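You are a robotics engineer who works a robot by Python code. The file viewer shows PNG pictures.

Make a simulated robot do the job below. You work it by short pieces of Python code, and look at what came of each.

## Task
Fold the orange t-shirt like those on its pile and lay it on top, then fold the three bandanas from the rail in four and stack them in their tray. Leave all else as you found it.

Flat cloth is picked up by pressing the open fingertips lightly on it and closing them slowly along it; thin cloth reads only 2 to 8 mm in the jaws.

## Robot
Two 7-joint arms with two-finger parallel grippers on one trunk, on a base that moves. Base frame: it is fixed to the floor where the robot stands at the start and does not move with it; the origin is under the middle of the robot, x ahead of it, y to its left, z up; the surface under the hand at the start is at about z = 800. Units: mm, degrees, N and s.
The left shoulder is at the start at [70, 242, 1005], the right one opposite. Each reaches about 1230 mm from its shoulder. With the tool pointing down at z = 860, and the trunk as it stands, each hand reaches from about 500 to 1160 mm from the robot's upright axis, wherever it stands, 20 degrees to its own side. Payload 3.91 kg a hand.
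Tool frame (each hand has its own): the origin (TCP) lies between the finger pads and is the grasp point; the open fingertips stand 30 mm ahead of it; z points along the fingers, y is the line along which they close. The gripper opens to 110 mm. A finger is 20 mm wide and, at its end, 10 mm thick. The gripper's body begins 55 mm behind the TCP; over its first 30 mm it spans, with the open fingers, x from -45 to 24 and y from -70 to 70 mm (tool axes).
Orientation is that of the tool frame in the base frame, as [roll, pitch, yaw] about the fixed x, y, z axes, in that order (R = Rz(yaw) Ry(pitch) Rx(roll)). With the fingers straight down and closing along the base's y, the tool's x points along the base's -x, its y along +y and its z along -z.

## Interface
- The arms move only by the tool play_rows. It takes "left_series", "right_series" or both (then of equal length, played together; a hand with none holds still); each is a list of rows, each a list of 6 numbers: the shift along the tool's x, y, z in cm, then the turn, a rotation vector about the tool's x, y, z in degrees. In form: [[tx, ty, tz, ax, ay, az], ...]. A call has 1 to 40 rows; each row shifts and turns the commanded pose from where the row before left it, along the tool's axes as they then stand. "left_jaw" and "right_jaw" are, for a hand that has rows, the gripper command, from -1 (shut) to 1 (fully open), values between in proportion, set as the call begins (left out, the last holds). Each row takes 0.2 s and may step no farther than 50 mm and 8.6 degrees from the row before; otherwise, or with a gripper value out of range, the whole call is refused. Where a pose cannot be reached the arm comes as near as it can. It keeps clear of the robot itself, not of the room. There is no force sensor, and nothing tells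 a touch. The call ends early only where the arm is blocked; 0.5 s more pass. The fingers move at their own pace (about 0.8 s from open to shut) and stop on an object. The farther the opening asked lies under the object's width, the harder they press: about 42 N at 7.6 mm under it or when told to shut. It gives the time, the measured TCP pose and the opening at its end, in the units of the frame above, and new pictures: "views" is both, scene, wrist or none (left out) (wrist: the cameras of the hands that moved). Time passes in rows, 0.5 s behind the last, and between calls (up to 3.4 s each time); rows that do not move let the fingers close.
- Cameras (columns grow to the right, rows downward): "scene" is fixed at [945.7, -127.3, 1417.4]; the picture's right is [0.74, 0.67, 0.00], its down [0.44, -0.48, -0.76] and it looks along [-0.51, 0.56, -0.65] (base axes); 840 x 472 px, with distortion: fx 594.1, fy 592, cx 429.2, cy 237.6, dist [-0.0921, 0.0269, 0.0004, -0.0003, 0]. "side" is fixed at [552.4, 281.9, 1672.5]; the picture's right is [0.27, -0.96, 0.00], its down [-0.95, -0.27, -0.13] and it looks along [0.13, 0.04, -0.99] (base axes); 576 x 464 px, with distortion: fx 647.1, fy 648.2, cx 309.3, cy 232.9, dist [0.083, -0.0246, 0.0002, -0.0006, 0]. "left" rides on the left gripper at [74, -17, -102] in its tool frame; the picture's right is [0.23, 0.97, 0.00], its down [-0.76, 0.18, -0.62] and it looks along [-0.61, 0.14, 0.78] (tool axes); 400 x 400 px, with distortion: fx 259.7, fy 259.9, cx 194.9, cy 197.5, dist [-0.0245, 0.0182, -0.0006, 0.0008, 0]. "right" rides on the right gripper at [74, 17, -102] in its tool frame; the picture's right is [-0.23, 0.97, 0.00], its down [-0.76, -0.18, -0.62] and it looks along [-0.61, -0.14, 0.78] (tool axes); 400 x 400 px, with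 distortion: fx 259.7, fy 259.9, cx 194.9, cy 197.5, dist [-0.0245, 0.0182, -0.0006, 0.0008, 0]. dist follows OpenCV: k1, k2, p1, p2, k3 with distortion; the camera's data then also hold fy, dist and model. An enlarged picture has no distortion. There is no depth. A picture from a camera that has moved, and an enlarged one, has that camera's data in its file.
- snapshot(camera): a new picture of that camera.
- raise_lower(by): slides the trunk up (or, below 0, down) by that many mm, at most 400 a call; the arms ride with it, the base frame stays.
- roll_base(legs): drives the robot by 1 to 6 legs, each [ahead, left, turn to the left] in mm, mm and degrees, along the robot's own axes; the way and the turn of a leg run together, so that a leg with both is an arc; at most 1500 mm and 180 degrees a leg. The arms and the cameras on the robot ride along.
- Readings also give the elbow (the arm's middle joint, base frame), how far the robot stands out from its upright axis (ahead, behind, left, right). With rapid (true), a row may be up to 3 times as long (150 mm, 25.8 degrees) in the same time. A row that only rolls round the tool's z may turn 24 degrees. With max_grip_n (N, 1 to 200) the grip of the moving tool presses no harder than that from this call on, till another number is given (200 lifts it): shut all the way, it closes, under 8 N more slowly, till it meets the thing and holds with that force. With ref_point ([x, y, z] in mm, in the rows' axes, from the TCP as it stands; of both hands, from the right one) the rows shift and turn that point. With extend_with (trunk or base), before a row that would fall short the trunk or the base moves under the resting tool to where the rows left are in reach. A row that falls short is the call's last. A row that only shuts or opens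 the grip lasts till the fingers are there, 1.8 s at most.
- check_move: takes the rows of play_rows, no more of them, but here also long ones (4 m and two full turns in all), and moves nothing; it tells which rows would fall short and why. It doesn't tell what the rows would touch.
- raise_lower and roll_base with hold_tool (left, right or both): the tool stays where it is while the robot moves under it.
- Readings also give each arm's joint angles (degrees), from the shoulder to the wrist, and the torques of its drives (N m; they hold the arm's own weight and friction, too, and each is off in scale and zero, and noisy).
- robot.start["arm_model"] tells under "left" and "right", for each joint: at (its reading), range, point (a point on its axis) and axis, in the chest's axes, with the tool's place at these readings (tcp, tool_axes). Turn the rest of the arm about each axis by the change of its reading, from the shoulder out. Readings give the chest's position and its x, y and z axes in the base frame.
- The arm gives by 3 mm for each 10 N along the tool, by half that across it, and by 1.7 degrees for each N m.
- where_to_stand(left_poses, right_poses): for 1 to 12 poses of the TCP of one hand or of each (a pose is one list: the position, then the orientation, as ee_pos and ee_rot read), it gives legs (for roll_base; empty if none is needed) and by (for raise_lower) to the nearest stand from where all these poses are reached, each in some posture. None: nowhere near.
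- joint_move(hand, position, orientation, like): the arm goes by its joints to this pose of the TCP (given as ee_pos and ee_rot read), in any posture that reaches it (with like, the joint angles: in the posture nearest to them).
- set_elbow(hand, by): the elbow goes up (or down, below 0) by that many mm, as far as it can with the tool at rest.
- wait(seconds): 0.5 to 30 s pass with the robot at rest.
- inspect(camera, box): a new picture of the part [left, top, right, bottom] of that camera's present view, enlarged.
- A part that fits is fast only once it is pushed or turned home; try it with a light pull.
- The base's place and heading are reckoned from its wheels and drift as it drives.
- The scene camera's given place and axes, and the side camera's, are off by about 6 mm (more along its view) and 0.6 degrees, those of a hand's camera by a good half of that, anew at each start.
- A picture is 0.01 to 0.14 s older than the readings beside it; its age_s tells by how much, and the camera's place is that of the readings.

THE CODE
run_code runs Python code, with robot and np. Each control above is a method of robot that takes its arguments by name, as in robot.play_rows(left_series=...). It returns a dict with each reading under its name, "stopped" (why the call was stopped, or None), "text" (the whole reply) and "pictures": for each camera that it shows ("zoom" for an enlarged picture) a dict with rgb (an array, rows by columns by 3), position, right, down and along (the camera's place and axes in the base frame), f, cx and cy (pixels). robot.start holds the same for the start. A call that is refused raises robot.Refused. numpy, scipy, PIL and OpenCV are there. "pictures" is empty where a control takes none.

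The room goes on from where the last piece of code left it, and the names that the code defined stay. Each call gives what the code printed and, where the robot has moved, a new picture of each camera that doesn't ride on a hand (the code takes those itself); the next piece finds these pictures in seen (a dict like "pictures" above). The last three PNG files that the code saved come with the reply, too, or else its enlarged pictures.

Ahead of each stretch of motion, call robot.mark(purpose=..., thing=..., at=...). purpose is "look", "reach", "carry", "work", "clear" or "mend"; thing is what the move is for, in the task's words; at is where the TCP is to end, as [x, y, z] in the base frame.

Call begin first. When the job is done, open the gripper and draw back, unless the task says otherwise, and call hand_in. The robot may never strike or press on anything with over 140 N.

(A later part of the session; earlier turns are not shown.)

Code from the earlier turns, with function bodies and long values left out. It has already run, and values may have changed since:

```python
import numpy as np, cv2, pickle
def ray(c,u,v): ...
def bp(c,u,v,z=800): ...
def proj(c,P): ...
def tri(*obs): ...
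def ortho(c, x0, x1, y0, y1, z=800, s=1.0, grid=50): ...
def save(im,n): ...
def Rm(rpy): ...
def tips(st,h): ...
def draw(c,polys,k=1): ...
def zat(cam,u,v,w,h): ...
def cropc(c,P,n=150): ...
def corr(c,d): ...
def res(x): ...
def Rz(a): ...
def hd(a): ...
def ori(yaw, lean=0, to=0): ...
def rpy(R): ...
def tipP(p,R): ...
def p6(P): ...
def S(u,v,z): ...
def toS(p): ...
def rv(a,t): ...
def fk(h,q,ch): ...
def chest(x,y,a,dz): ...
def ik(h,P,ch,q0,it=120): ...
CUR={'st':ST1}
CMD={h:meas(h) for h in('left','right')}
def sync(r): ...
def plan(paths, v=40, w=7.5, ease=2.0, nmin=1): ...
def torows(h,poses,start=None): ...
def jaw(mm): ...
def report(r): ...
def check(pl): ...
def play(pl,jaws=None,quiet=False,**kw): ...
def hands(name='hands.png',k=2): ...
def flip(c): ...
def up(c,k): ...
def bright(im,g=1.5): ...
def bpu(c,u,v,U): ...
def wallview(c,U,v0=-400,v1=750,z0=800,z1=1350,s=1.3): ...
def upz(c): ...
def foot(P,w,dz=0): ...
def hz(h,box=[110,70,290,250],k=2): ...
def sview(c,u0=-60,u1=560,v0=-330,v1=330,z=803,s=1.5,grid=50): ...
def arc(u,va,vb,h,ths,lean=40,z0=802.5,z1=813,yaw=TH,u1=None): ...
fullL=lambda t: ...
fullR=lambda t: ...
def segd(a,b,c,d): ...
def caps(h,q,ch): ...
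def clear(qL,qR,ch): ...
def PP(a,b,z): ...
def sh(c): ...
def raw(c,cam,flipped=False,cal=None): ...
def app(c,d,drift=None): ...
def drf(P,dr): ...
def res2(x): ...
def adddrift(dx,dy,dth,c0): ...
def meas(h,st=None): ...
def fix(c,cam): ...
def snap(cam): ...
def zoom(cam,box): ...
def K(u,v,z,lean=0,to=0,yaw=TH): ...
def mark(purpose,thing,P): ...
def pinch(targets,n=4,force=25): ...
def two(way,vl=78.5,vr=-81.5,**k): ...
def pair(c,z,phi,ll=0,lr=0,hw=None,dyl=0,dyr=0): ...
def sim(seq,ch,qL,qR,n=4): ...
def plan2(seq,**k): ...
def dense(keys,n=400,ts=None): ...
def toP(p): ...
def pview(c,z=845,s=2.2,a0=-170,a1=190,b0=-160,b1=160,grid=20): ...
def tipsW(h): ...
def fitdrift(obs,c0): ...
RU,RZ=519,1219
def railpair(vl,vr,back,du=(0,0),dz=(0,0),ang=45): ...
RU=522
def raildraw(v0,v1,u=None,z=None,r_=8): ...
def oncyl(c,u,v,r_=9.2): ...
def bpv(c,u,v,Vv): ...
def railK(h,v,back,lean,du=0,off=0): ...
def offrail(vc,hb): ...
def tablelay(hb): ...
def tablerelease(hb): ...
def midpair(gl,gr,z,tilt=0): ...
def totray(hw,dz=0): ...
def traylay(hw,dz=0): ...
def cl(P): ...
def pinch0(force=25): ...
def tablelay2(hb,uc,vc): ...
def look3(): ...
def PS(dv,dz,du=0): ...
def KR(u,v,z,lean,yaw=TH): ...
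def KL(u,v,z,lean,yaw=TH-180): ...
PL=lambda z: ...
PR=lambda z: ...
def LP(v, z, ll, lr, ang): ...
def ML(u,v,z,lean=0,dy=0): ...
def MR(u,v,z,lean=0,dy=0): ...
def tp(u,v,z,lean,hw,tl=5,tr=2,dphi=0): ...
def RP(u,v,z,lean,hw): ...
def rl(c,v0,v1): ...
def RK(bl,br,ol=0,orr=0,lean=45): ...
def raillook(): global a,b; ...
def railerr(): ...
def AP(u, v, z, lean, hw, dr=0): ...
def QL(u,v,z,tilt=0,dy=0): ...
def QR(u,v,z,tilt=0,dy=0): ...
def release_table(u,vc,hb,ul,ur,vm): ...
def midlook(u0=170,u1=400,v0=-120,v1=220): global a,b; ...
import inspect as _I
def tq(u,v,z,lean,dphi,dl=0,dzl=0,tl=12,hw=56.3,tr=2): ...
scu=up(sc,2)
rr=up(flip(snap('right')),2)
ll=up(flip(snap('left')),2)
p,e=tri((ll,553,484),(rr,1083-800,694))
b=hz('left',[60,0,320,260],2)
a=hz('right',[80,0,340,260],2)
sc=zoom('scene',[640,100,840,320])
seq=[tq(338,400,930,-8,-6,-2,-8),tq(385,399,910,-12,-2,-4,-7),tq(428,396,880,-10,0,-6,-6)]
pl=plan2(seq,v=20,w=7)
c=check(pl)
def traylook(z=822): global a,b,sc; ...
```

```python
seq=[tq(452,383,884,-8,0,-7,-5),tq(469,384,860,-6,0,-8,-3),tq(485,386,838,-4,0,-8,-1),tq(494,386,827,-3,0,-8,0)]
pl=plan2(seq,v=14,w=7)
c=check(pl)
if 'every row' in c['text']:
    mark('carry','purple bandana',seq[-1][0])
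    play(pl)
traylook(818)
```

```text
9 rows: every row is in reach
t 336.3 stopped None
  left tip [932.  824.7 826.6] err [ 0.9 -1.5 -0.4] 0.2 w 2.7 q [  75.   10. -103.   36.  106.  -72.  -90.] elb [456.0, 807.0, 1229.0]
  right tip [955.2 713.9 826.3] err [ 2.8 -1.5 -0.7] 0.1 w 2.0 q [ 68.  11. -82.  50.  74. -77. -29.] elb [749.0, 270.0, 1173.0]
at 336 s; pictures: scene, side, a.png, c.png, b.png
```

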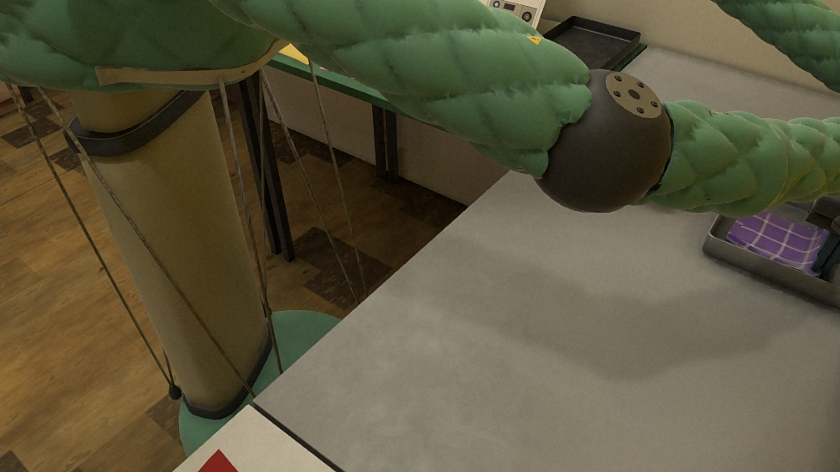

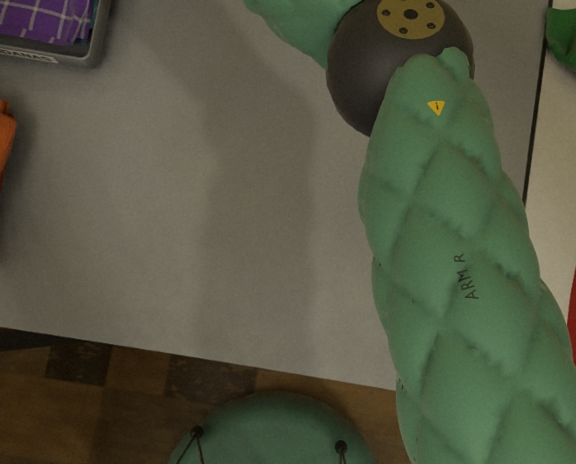

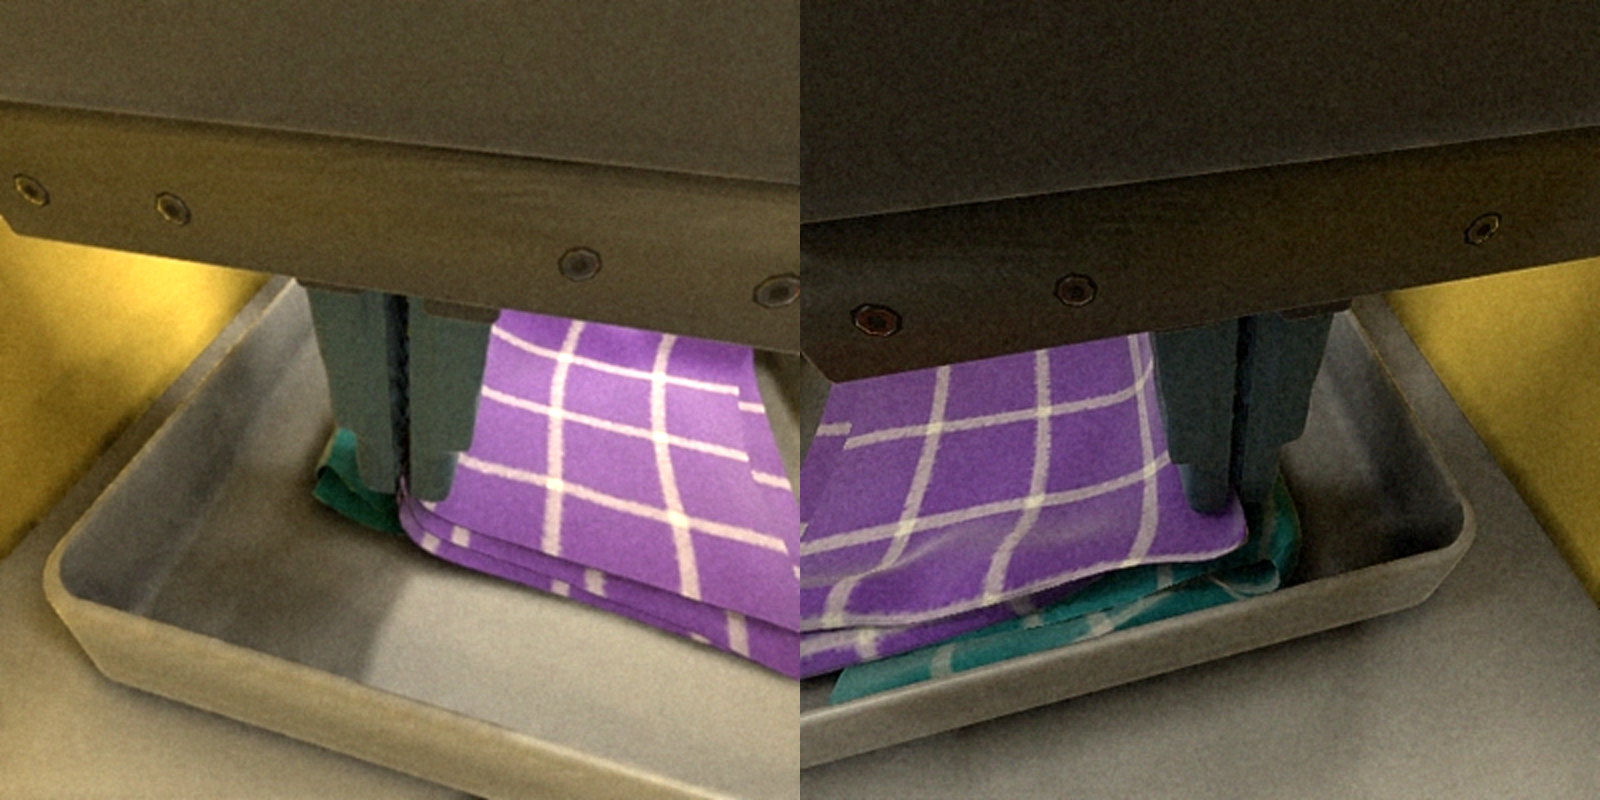

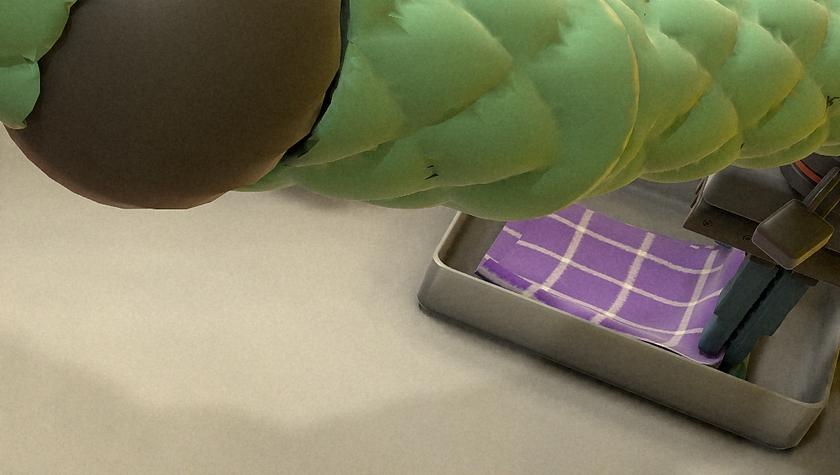

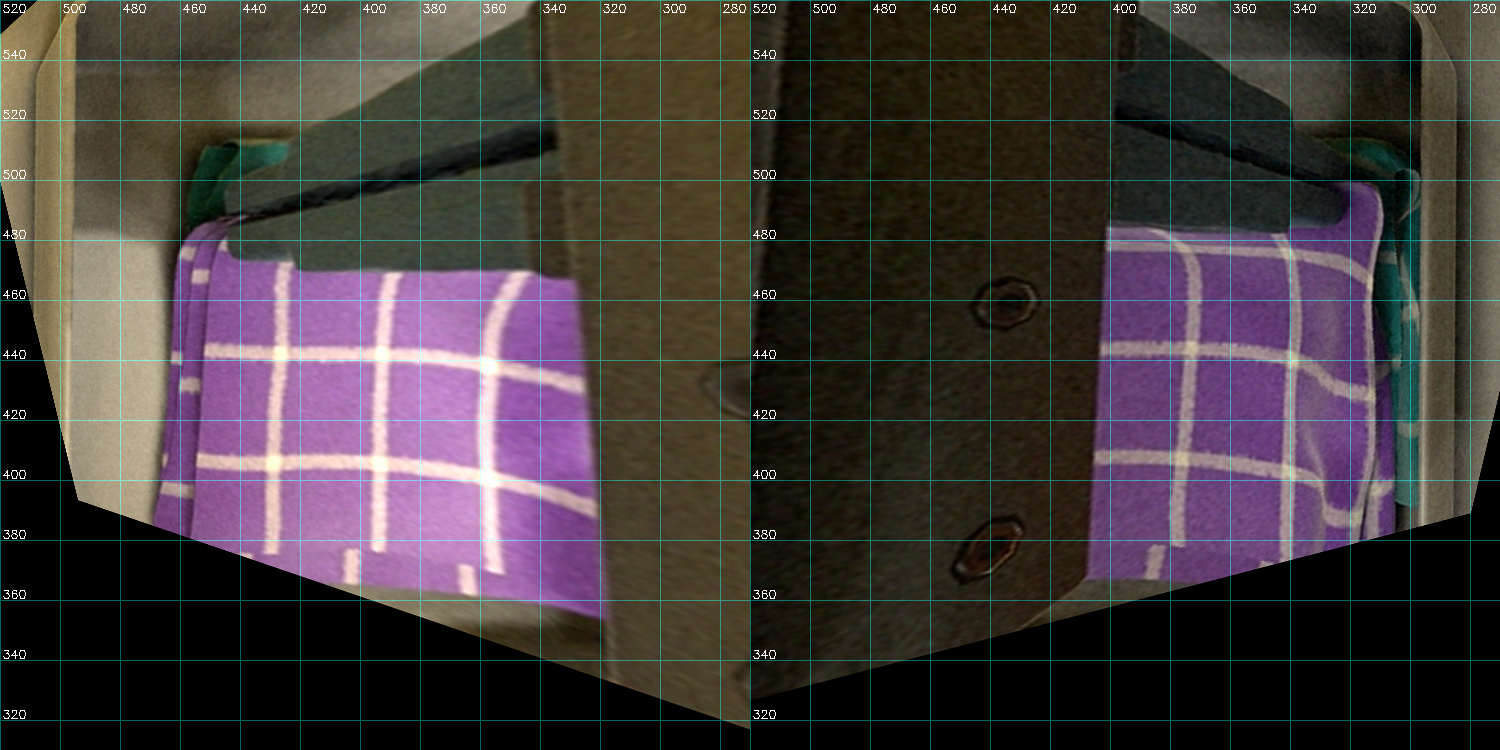

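```python
pre=[tq(495,386,826,-3,0,-8,0)]
seq=[tq(506,386,828,4,0,-5,0,10),tq(517,386,835,10,0,0,1,8),tq(514,386,868,14,0,0,0,5),tq(470,378,930,20,0,0,0,2,62,1)]
pl=plan2(seq,v=20,w=7)
for h,i in (('left',0),('right',1)): pl[h]=[pre[0][i],pre[0][i]]+pl[h]
c=check(pl)
if 'every row' in c['text']:
    mark('clear','purple bandana',seq[-1][0])
    play(pl,{'left':20,'right':20},max_grip_n=40)
traylook(820)
```

```text
12 rows: every row is in reach
t 339.7 stopped None
  left tip [916.1 821.  930.3] err [ 0.5 -1.1  0.3] 0.2 w 19.9 q [  88.   25. -112.   73.   86.  -48.  -62.] elb [370.0, 920.0, 1339.0]
  right tip [932.5 697.6 929.7] err [ 2.3 -1.3 -0.3] 0.0 w 19.9 q [ 74.  20. -89.  77.  55. -78.  -6.] elb [793.0, 197.0, 1225.0]
at 340 s; pictures: scene, side, a.png, c.png, b.png
```

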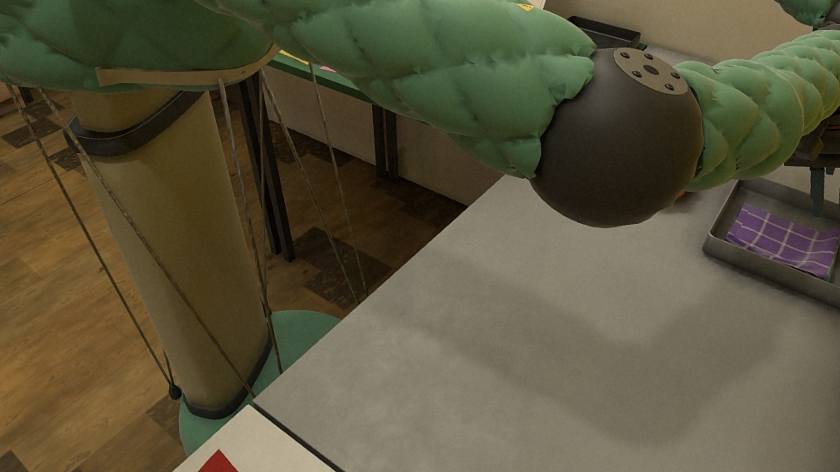

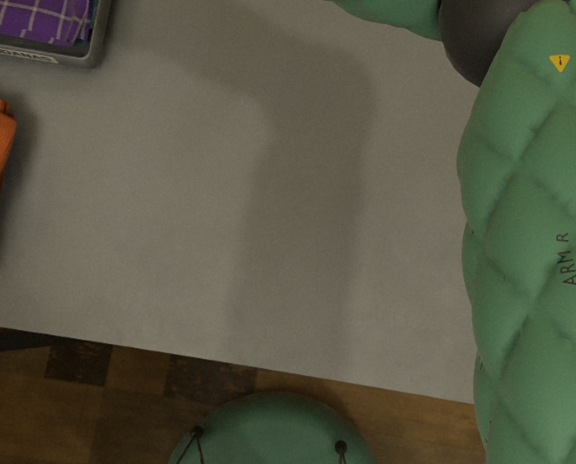

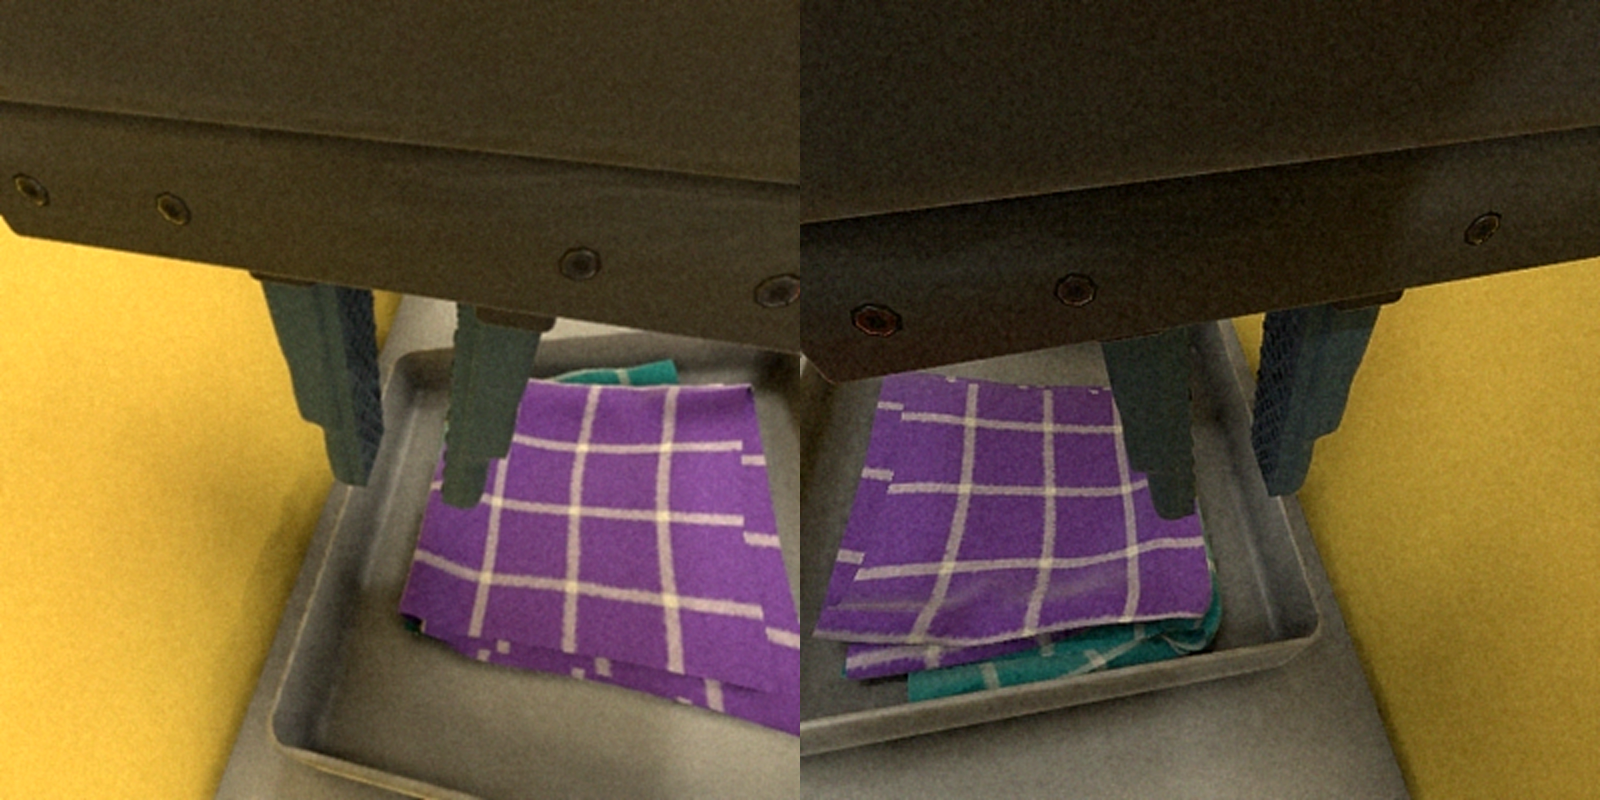

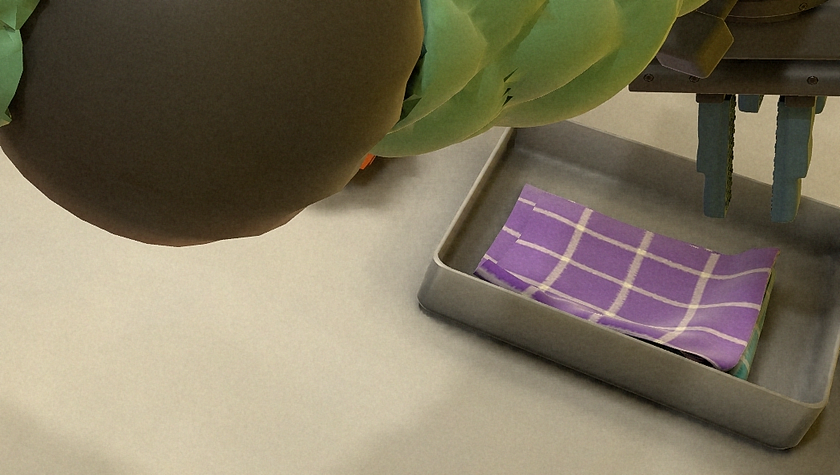

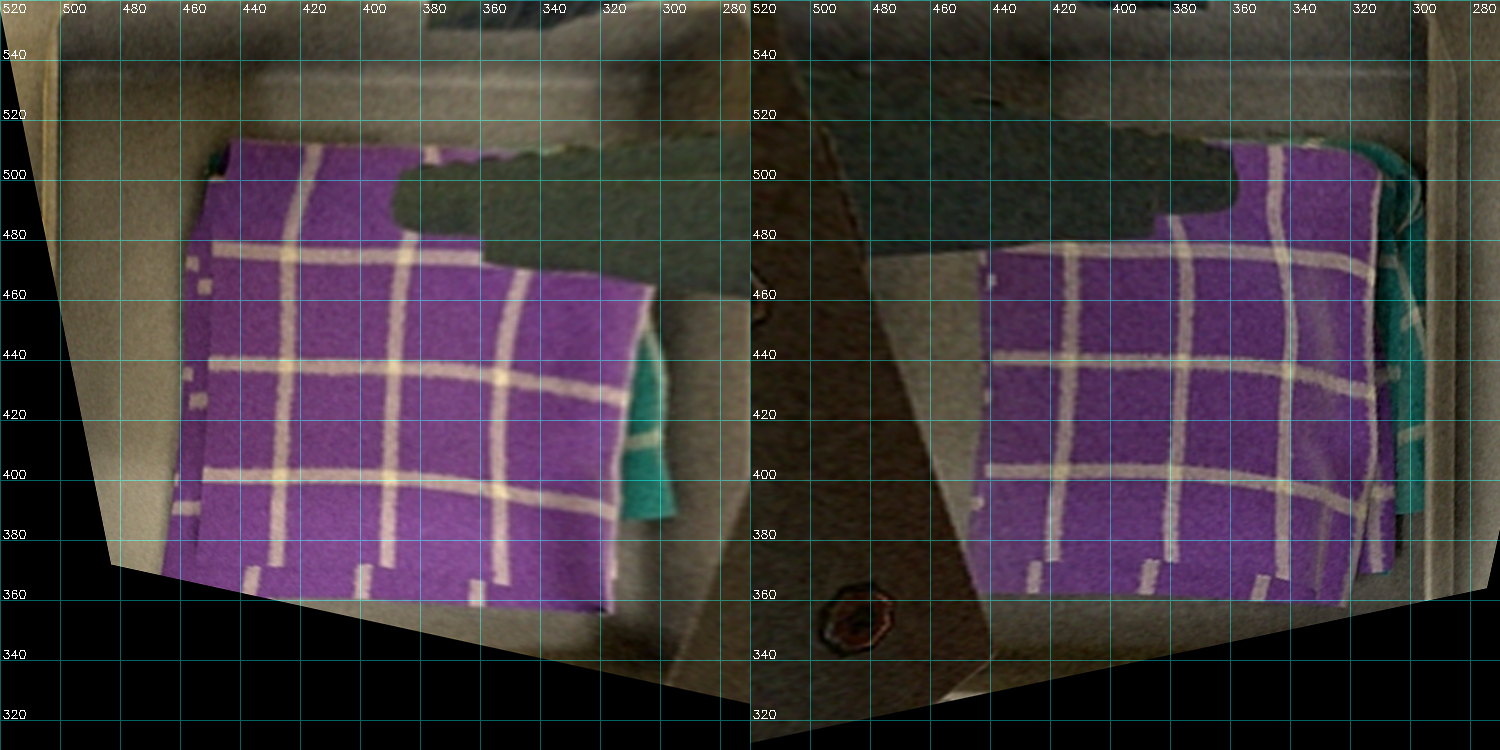

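```python
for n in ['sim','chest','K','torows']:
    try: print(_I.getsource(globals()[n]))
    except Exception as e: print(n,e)
VL,VR=-158.5,-388
seq=[RP(405,280,1030,28,85),RP(385,60,1170,38,105),RP(400,-170,1262,43,113),RP(440,-262,1290,45,115),railpair(VL,VR,45)]
pl=plan2(seq,v=42,w=8)
c=check(pl)
for P in seq[-1]: print(P[0].round(0))
print(CUR['st']['text'])
```

```text
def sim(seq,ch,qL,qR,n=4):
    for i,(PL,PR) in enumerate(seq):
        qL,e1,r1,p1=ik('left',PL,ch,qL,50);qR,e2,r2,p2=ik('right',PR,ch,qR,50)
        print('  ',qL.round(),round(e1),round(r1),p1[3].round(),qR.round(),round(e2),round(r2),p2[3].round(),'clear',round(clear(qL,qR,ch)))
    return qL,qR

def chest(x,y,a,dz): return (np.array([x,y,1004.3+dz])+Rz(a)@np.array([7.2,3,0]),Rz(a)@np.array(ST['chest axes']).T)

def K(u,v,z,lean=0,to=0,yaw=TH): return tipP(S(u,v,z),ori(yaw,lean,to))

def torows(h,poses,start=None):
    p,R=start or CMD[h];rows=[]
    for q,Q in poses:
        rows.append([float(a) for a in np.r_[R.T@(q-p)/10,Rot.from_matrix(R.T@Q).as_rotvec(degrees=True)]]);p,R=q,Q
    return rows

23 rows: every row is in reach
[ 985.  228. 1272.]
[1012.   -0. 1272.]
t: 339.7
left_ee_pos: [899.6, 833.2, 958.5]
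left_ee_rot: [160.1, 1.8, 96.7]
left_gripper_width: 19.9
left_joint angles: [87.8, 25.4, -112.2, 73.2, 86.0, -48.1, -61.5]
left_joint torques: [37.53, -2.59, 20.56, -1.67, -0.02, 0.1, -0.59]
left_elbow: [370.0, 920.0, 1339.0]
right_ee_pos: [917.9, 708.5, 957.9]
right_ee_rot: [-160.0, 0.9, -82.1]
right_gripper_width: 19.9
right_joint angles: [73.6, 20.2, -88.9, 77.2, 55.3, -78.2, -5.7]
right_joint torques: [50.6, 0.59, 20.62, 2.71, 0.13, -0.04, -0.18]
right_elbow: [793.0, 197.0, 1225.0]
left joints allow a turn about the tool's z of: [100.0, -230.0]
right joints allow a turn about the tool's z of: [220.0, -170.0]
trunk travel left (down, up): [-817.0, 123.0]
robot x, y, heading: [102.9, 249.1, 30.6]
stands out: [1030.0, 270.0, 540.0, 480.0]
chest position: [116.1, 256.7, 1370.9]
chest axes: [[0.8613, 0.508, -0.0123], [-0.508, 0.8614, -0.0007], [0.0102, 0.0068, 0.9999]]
at 340 s; pictures: scene, side
```

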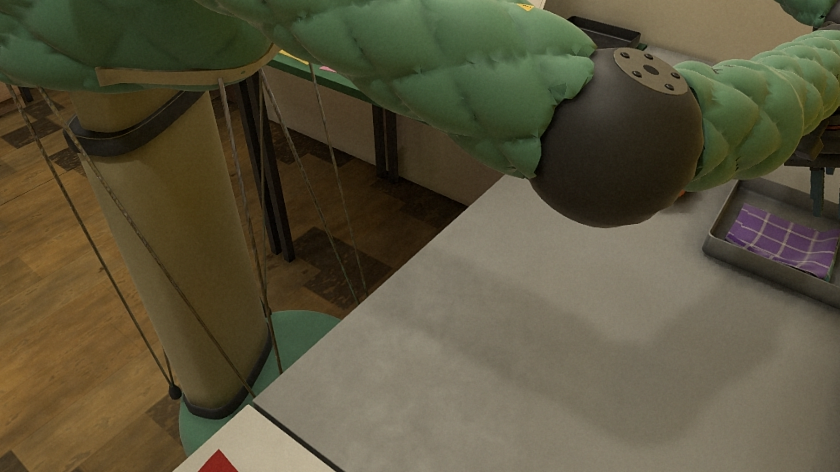

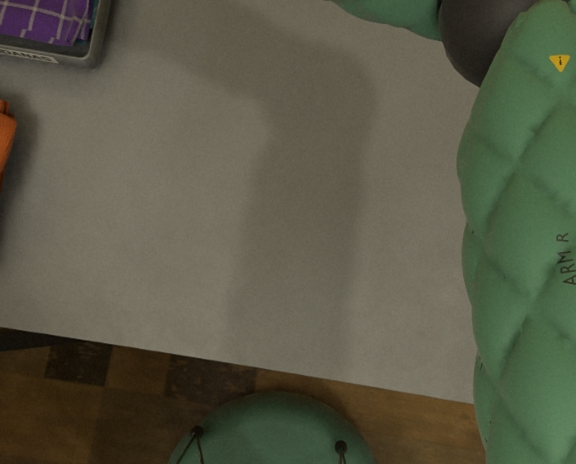

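```python
st=CUR['st']
ch=(np.array(st['chest position'],float),np.array(st['chest axes'],float).T)
qL=np.array(st['left_joint angles'],float);qR=np.array(st['right_joint angles'],float)
cam=np.array([945.7,-127.3,1417.4])
def segd(p,a,b):
    t=np.clip((p-a)@(b-a)/((b-a)@(b-a)),0,1);return np.linalg.norm(p-a-t*(b-a))
for i in range(0,len(pl['left']),2):
    qL,e1,r1,p1=ik('left',pl['left'][i],ch,qL,50);qR,e2,r2,p2=ik('right',pl['right'][i],ch,qR,50)
    print(i,qL.round(),qR.round(),'L elb',toS(p1[3]).round(),'R elb',toS(p2[3]).round(),'R wr',toS(p2[5]).round(),'cam',round(min(segd(cam,p2[3],p2[5]),segd(cam,p2[5],pl['right'][i][0]))),'clear',round(clear(qL,qR,ch)))
print(toS(cam))
```

```text
Traceback (most recent call last):
  File "code163", line 9, in <module>
    print(i,qL.round(),qR.round(),'L elb',toS(p1[3]).round(),'R elb',toS(p2[3]).round(),'R wr',toS(p2[5]).round(),'cam',round(min(segd(cam,p2[3],p2[5]),segd(cam,p2[5],pl['right'][i][0]))),'clear',round(clear(qL,qR,ch)))
                                                                                                                                                                                                          ~~~~~^^^^^^^^^^
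  File "code32", line 10, in clear
    return min(segd(a,b,c,d)-r1-r2 for a,b,r1 in caps('left',qL,ch) for c,d,r2 in caps('right',qR,ch))
  File "code32", line 10, in <genexpr>
    return min(segd(a,b,c,d)-r1-r2 for a,b,r1 in caps('left',qL,ch) for c,d,r2 in caps('right',qR,ch))
               ~~~~^^^^^^^^^
TypeError: segd() takes 3 positional arguments but 4 were given
at 340 s; pictures: none, as the robot has not moved
```

```python
def psd(p,a,b):
    t=np.clip((p-a)@(b-a)/max((b-a)@(b-a),1e-9),0,1);return np.linalg.norm(p-a-t*(b-a))
def segd(a,b,c,d): return min(psd(a+(b-a)*t,c,d) for t in np.linspace(0,1,25))
qL=np.array(st['left_joint angles'],float);qR=np.array(st['right_joint angles'],float)
for i in range(0,len(pl['left']),2):
    qL,e1,r1,p1=ik('left',pl['left'][i],ch,qL,50);qR,e2,r2,p2=ik('right',pl['right'][i],ch,qR,50)
    print(i,qL.round(),qR.round(),'L elb',toS(p1[3]).round(),'R elb',toS(p2[3]).round(),'R wr',toS(p2[5]).round(),'cam',round(min(psd(cam,p2[3],p2[5]),psd(cam,p2[5],pl['right'][i][0]))),'clear',round(clear(qL,qR,ch)))
print(toS(cam))
```

```text
0 [ 76.  27. -92.  73.  73. -59. -64.] [ 73.  21. -89.  79.  55. -79.  -5.] L elb [ -74.  606. 1249.] R elb [ 284. -178. 1219.] R wr [ 388.  306. 1142.] cam 398 clear 37
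2 [ 73.  31. -85.  85.  64. -64. -57.] [ 76.  28. -91.  92.  53. -82.   2.] L elb [-107.  629. 1235.] R elb [ 294. -234. 1250.] R wr [ 341.  260. 1180.] cam 333 clear 55
4 [ 73.  33. -82.  94.  58. -68. -50.] [ 81.  35. -94. 104.  52. -85.   7.] L elb [-118.  638. 1236.] R elb [ 298. -297. 1291.] R wr [ 303.  198. 1222.] cam 260 clear 73
6 [ 75.  31. -81.  99.  55. -70. -43.] [ 85.  43. -95. 113.  52. -87.   7.] L elb [-102.  629. 1248.] R elb [ 287. -368. 1325.] R wr [ 286.  128. 1263.] cam 194 clear 89
8 [ 77.  28. -82. 103.  53. -73. -37.] [ 87.  51. -95. 120.  51. -88.   6.] L elb [ -76.  613. 1269.] R elb [ 263. -442. 1348.] R wr [ 270.   57. 1300.] cam 157 clear 101
10 [ 81.  24. -84. 106.  51. -75. -30.] [ 89.  60. -93. 127.  50. -88.   2.] L elb [ -44.  589. 1298.] R elb [ 225. -516. 1358.] R wr [ 255.  -17. 1333.] cam 173 clear 111
12 [ 86.  19. -86. 107.  51. -77. -23.] [ 88.  69. -88. 131.  50. -88.  -3.] L elb [  -7.  554. 1338.] R elb [ 170. -589. 1361.] R wr [ 244.  -94. 1363.] cam 211 clear 119
14 [ 91.  12. -89. 105.  53. -77. -17.] [ 86.  79. -82. 133.  52. -85. -11.] L elb [  30.  502. 1382.] R elb [ 104. -652. 1363.] R wr [ 242. -171. 1390.] cam 237 clear 124
16 [ 96.   5. -91. 101.  54. -77. -12.] [ 82.  88. -76. 133.  54. -79. -19.] L elb [  62.  439. 1423.] R elb [  32. -700. 1370.] R wr [ 247. -250. 1414.] cam 239 clear 128
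18 [ 99.  -3. -91.  95.  55. -77. -10.] [ 78.  96. -70. 130.  58. -73. -27.] L elb [  84.  369. 1453.] R elb [ -34. -732. 1387.] R wr [ 258. -328. 1435.] cam 196 clear 132
20 [ 98. -10. -91.  84.  54. -75. -13.] [ 73.  98. -67. 123.  59. -66. -34.] L elb [ 100.  304. 1443.] R elb [ -47. -736. 1395.] R wr [ 305. -383. 1435.] cam 132 clear 134
22 [ 94. -12. -90.  79.  51. -74. -16.] [ 68.  96. -65. 119.  57. -63. -34.] L elb [ 106.  287. 1409.] R elb [ -31. -730. 1392.] R wr [ 335. -388. 1406.] cam 124 clear 133
[ 388.3 -506.3 1417.4]
at 340 s; pictures: none, as the robot has not moved
```

```python
seq=[RP(410,280,1025,28,85),RP(392,60,1150,38,105),RP(410,-170,1232,43,113),RP(455,-262,1254,45,115),railpair(VL,VR,40)]
pl=plan2(seq,v=42,w=8)
c=check(pl)
if 'every row' in c['text']:
    mark('reach','blue bandana',seq[-1][0])
    play(pl,{'left':27,'right':27},max_grip_n=40)
railerr()
a=hz('right',[40,0,360,300],2);b=hz('left',[40,0,360,300],2)
save(bright(np.hstack([b['rgb'],a['rgb']]),1.9),'a.png')
```

```text
22 rows: every row is in reach
t 345.4 stopped None
  left tip [1011.5  230.9 1245. ] err [ 2.   0.3 -2.2] 0.3 w 26.9 q [ 104.  -12. -100.   79.   60.  -66.  -10.] elb [552.0, 624.0, 1487.0]
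  right tip [1040.8    3.2 1245.7] err [ 4.2  0.6 -1.7] 0.3 w 26.9 q [ 88.  93. -84. 118.  56. -64. -35.] elb [565.0, -391.0, 1375.0]
left back 37.0 off -0.2 v -158.4 w 26.9
right back 35.8 off 1.9 v -387.9 w 26.9
at 345 s; pictures: scene, side, a.png
```

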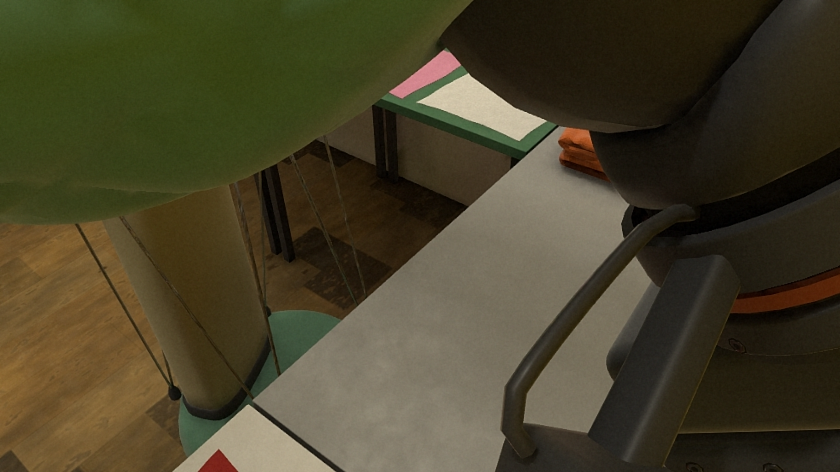

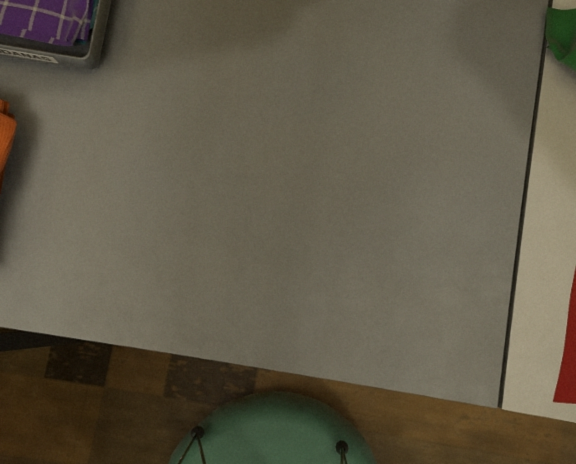

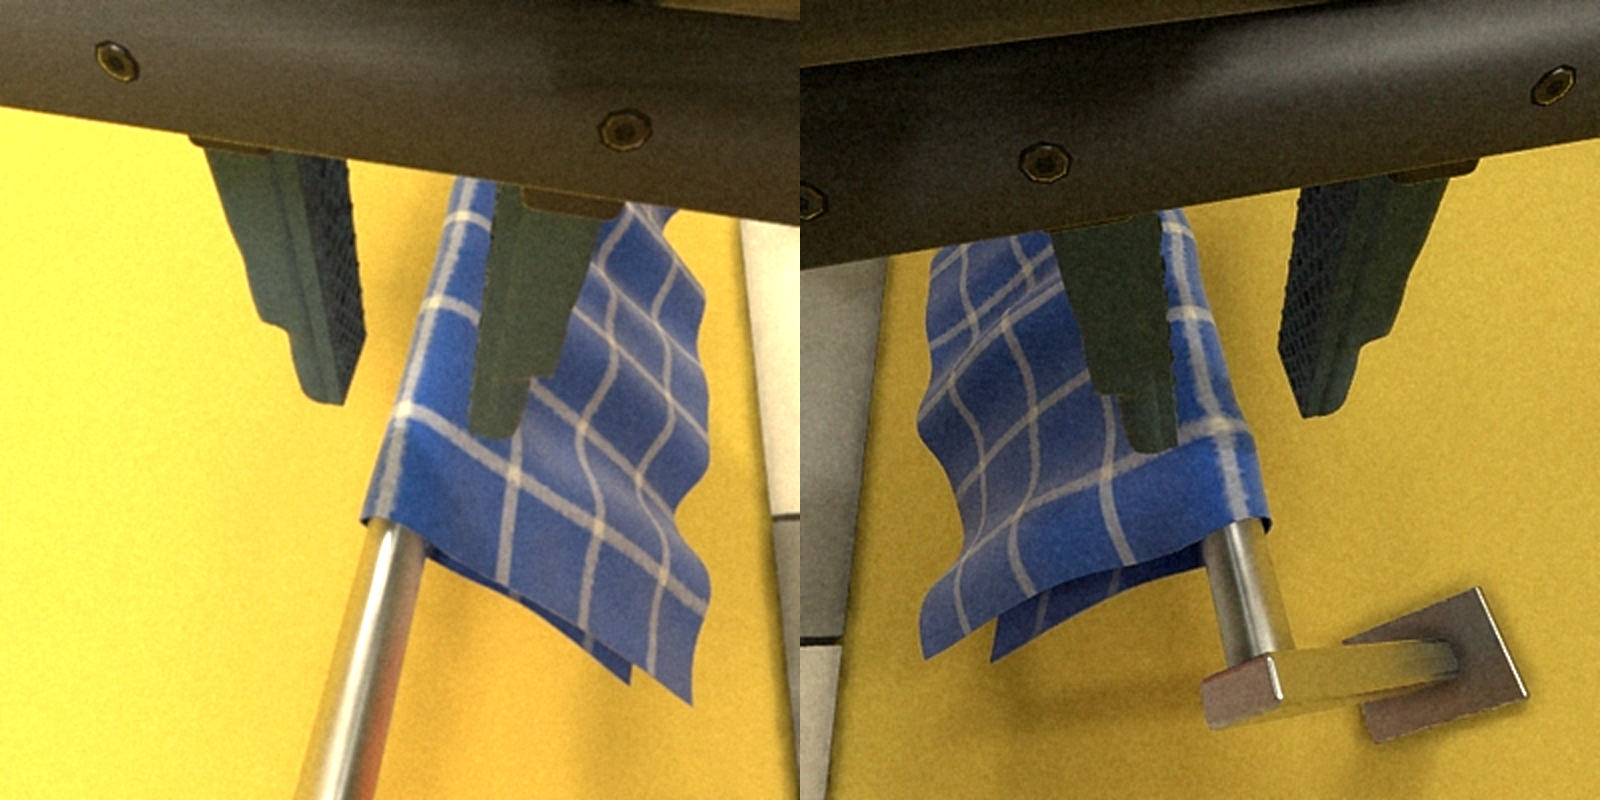

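```python
a=hz('right',[120,70,260,210],2);b=hz('left',[130,70,270,210],2)
ims=[draw(b,raildraw(-136.5,-158.5,r_=9.2)),draw(a,raildraw(-410,-388,r_=9.2))]
save(bright(np.hstack(ims),1.7),'a.png')
A0=hz('right',[40,0,360,300],2);B0=hz('left',[40,0,360,300],2)
for nm,c_,pts in(('L',B0,[(385,516),(405,410),(435,303),(461,216)]),('R',A0,[(1237-800,515),(1218-800,427),(1190-800,314),(1172-800,230)])):
    for p in pts: print(nm,p,oncyl(c_,*p))
```

```text
L (385, 516) v -137.0 angle from front 53 
L (405, 410) v -165.9 angle from front 65 
L (435, 303) v -203.0 angle from front 61 
L (461, 216) v -241.0 angle from front 54 
R (437, 515) v -405.6 angle from front 46 
R (418, 427) v -382.0 angle from front 51 
R (390, 314) v -344.3 angle from front 53 
R (372, 230) v -309.0 angle from front 61
at 345 s; pictures: a.png
```

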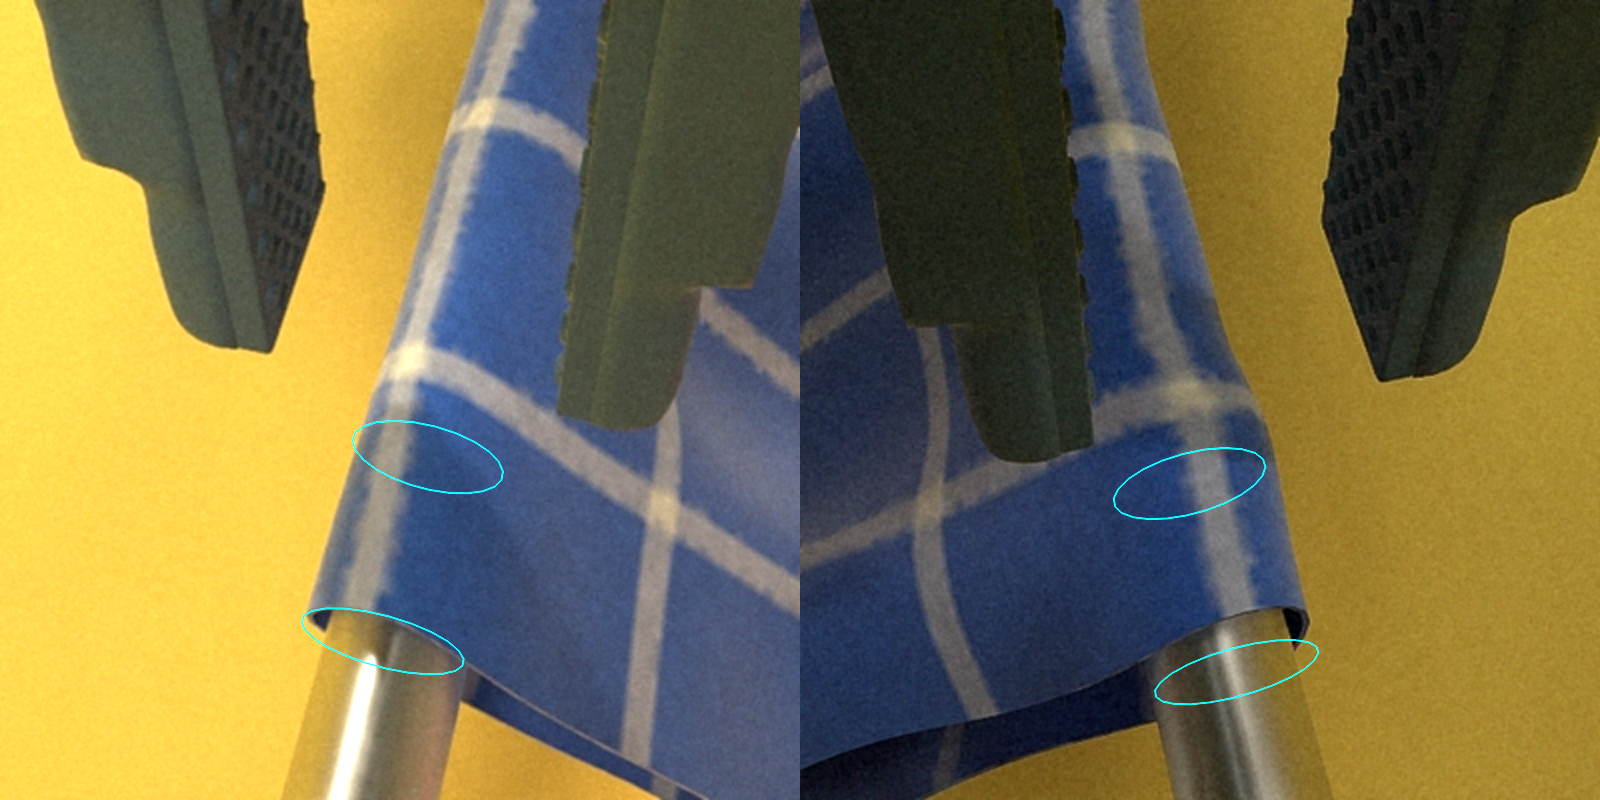

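```python
VR=-385.5
seq=[RK(24,25,3,1),RK(12,13,3.7,1.6),RK(6,7,3.7,1.6),RK(3,4,3.7,1.6),RK(0,1.5,3.7,1.6)]
pl={'left':[s[0] for s in seq],'right':[s[1] for s in seq]}
c=check(pl)
if 'every row' in c['text']:
    mark('reach','blue bandana',seq[-1][0])
    play(pl)
railerr();raillook()
```

```text
5 rows: every row is in reach
t 346.7 stopped None
  left tip [1042.4  234.1 1218.2] err [ 2.4 -0.1 -3.2] 0.4 w 27.3 q [ 101.  -14. -101.   74.   60.  -63.  -13.] elb [560.0, 609.9, 1463.0]
  right tip [1068.7    9.2 1218.2] err [ 4.4  0.7 -2.9] 0.2 w 27.3 q [ 86.  91. -85. 115.  54. -62. -34.] elb [585.0, -378.0, 1373.0]
left back -4.0 off 2.9 v -158.8 w 27.3
right back -3.7 off 2.6 v -385.3 w 27.3
at 347 s; pictures: scene, side, a.png
```

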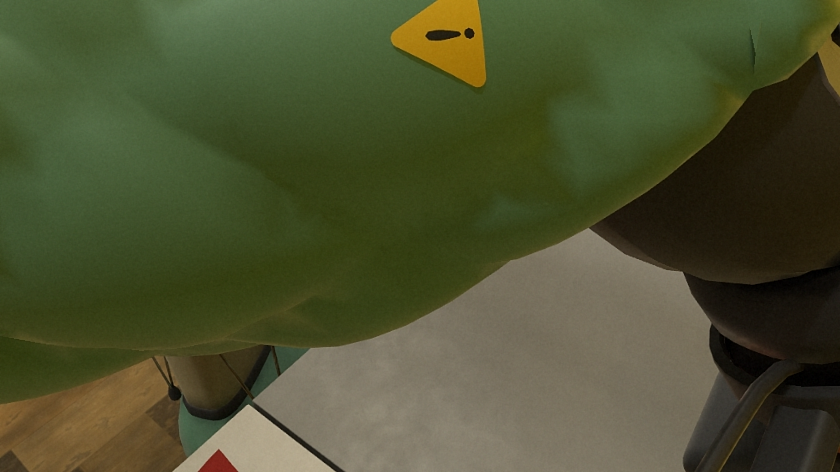

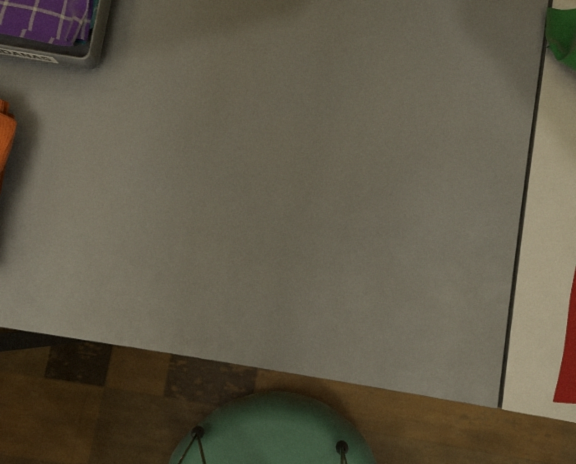

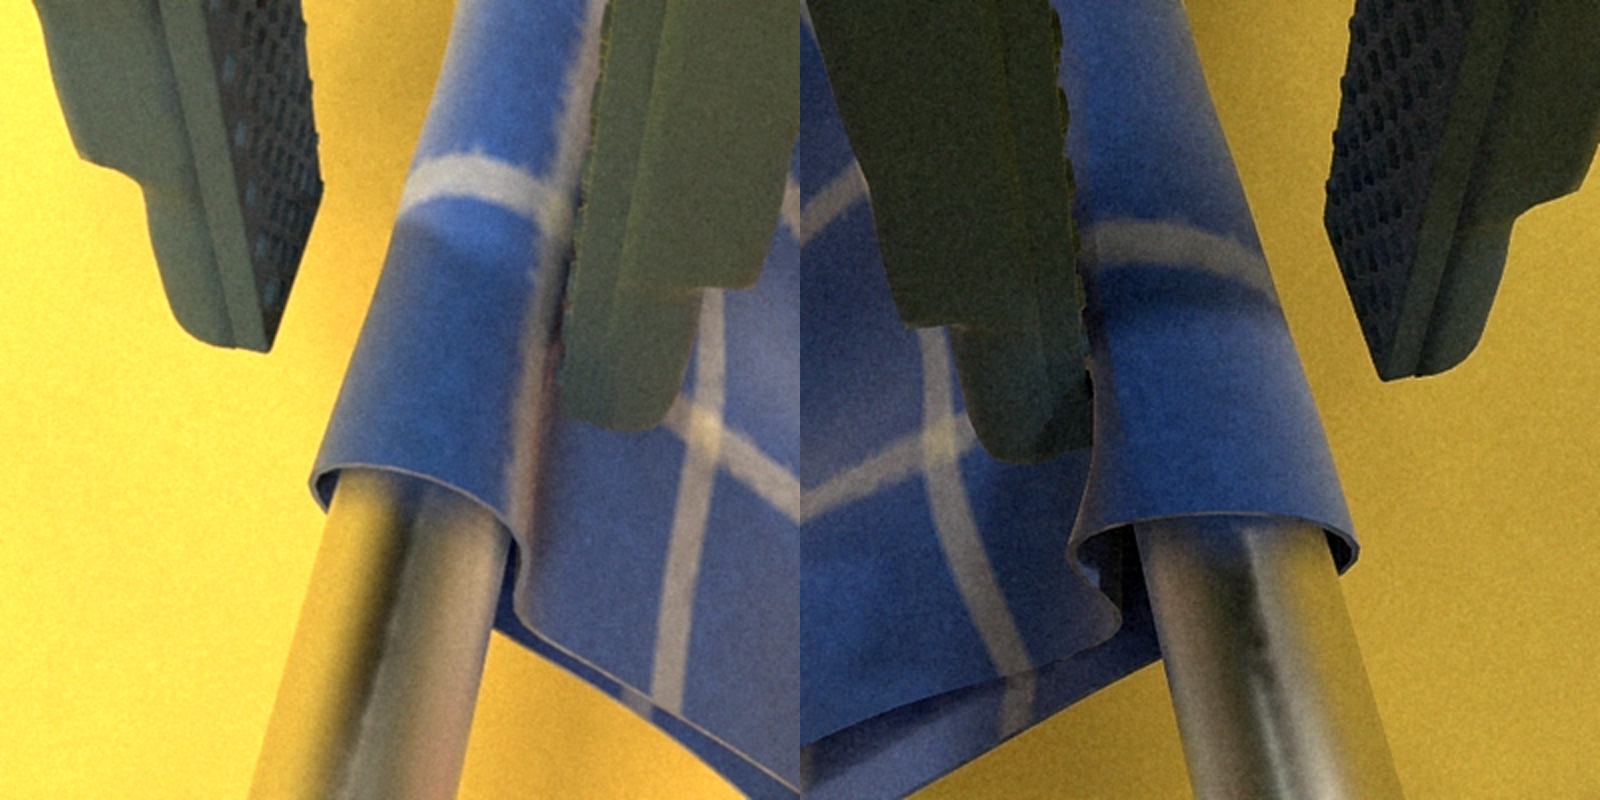

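```python
for p in[(548,215),(540,330),(525,480),(590,30),(400,210),(470,175)]: print('L',p,oncyl(b,*p))
for p in[(280,245),(285,330),(470,285),(340,240),(262,60)]: print('R',p,oncyl(a,*p))
def ang_lines(v0,v1,angs,r_=9.2): return [np.array([S(RU-r_*np.cos(np.radians(t)),v,RZ+r_*np.sin(np.radians(t))) for v in(v0,v1)]) for t in angs]
A0=hz('right',[80,20,320,260],2);B0=hz('left',[80,20,320,260],2)
ims=[draw(B0,ang_lines(-130,-240,[-45,0,45,90])),draw(A0,ang_lines(-412,-300,[-45,0,45,90]))]
save(bright(np.hstack(ims),1.9),'a.png')
A1=hz('right',[150,110,210,170],2);B1=hz('left',[180,110,240,170],2)
save(bright(np.hstack([B1['rgb'],A1['rgb']]),2.4),'b.png')
```

```text
L (548, 215) v -165.8 angle from front -6 
L (540, 330) v -154.6 angle from front -23 
L (525, 480) v -141.5 angle from front -46 miss
L (590, 30) v -190.1 angle from front -9 
L (400, 210) v -162.9 angle from front 93 
L (470, 175) v -166.3 angle from front 50 
R (280, 245) v -376.0 angle from front -29 
R (285, 330) v -383.7 angle from front -48 miss
R (470, 285) v -386.0 angle from front 101 
R (340, 240) v -380.4 angle from front 22 
R (262, 60) v -355.6 angle from front -1
at 348 s; pictures: a.png, b.png
```

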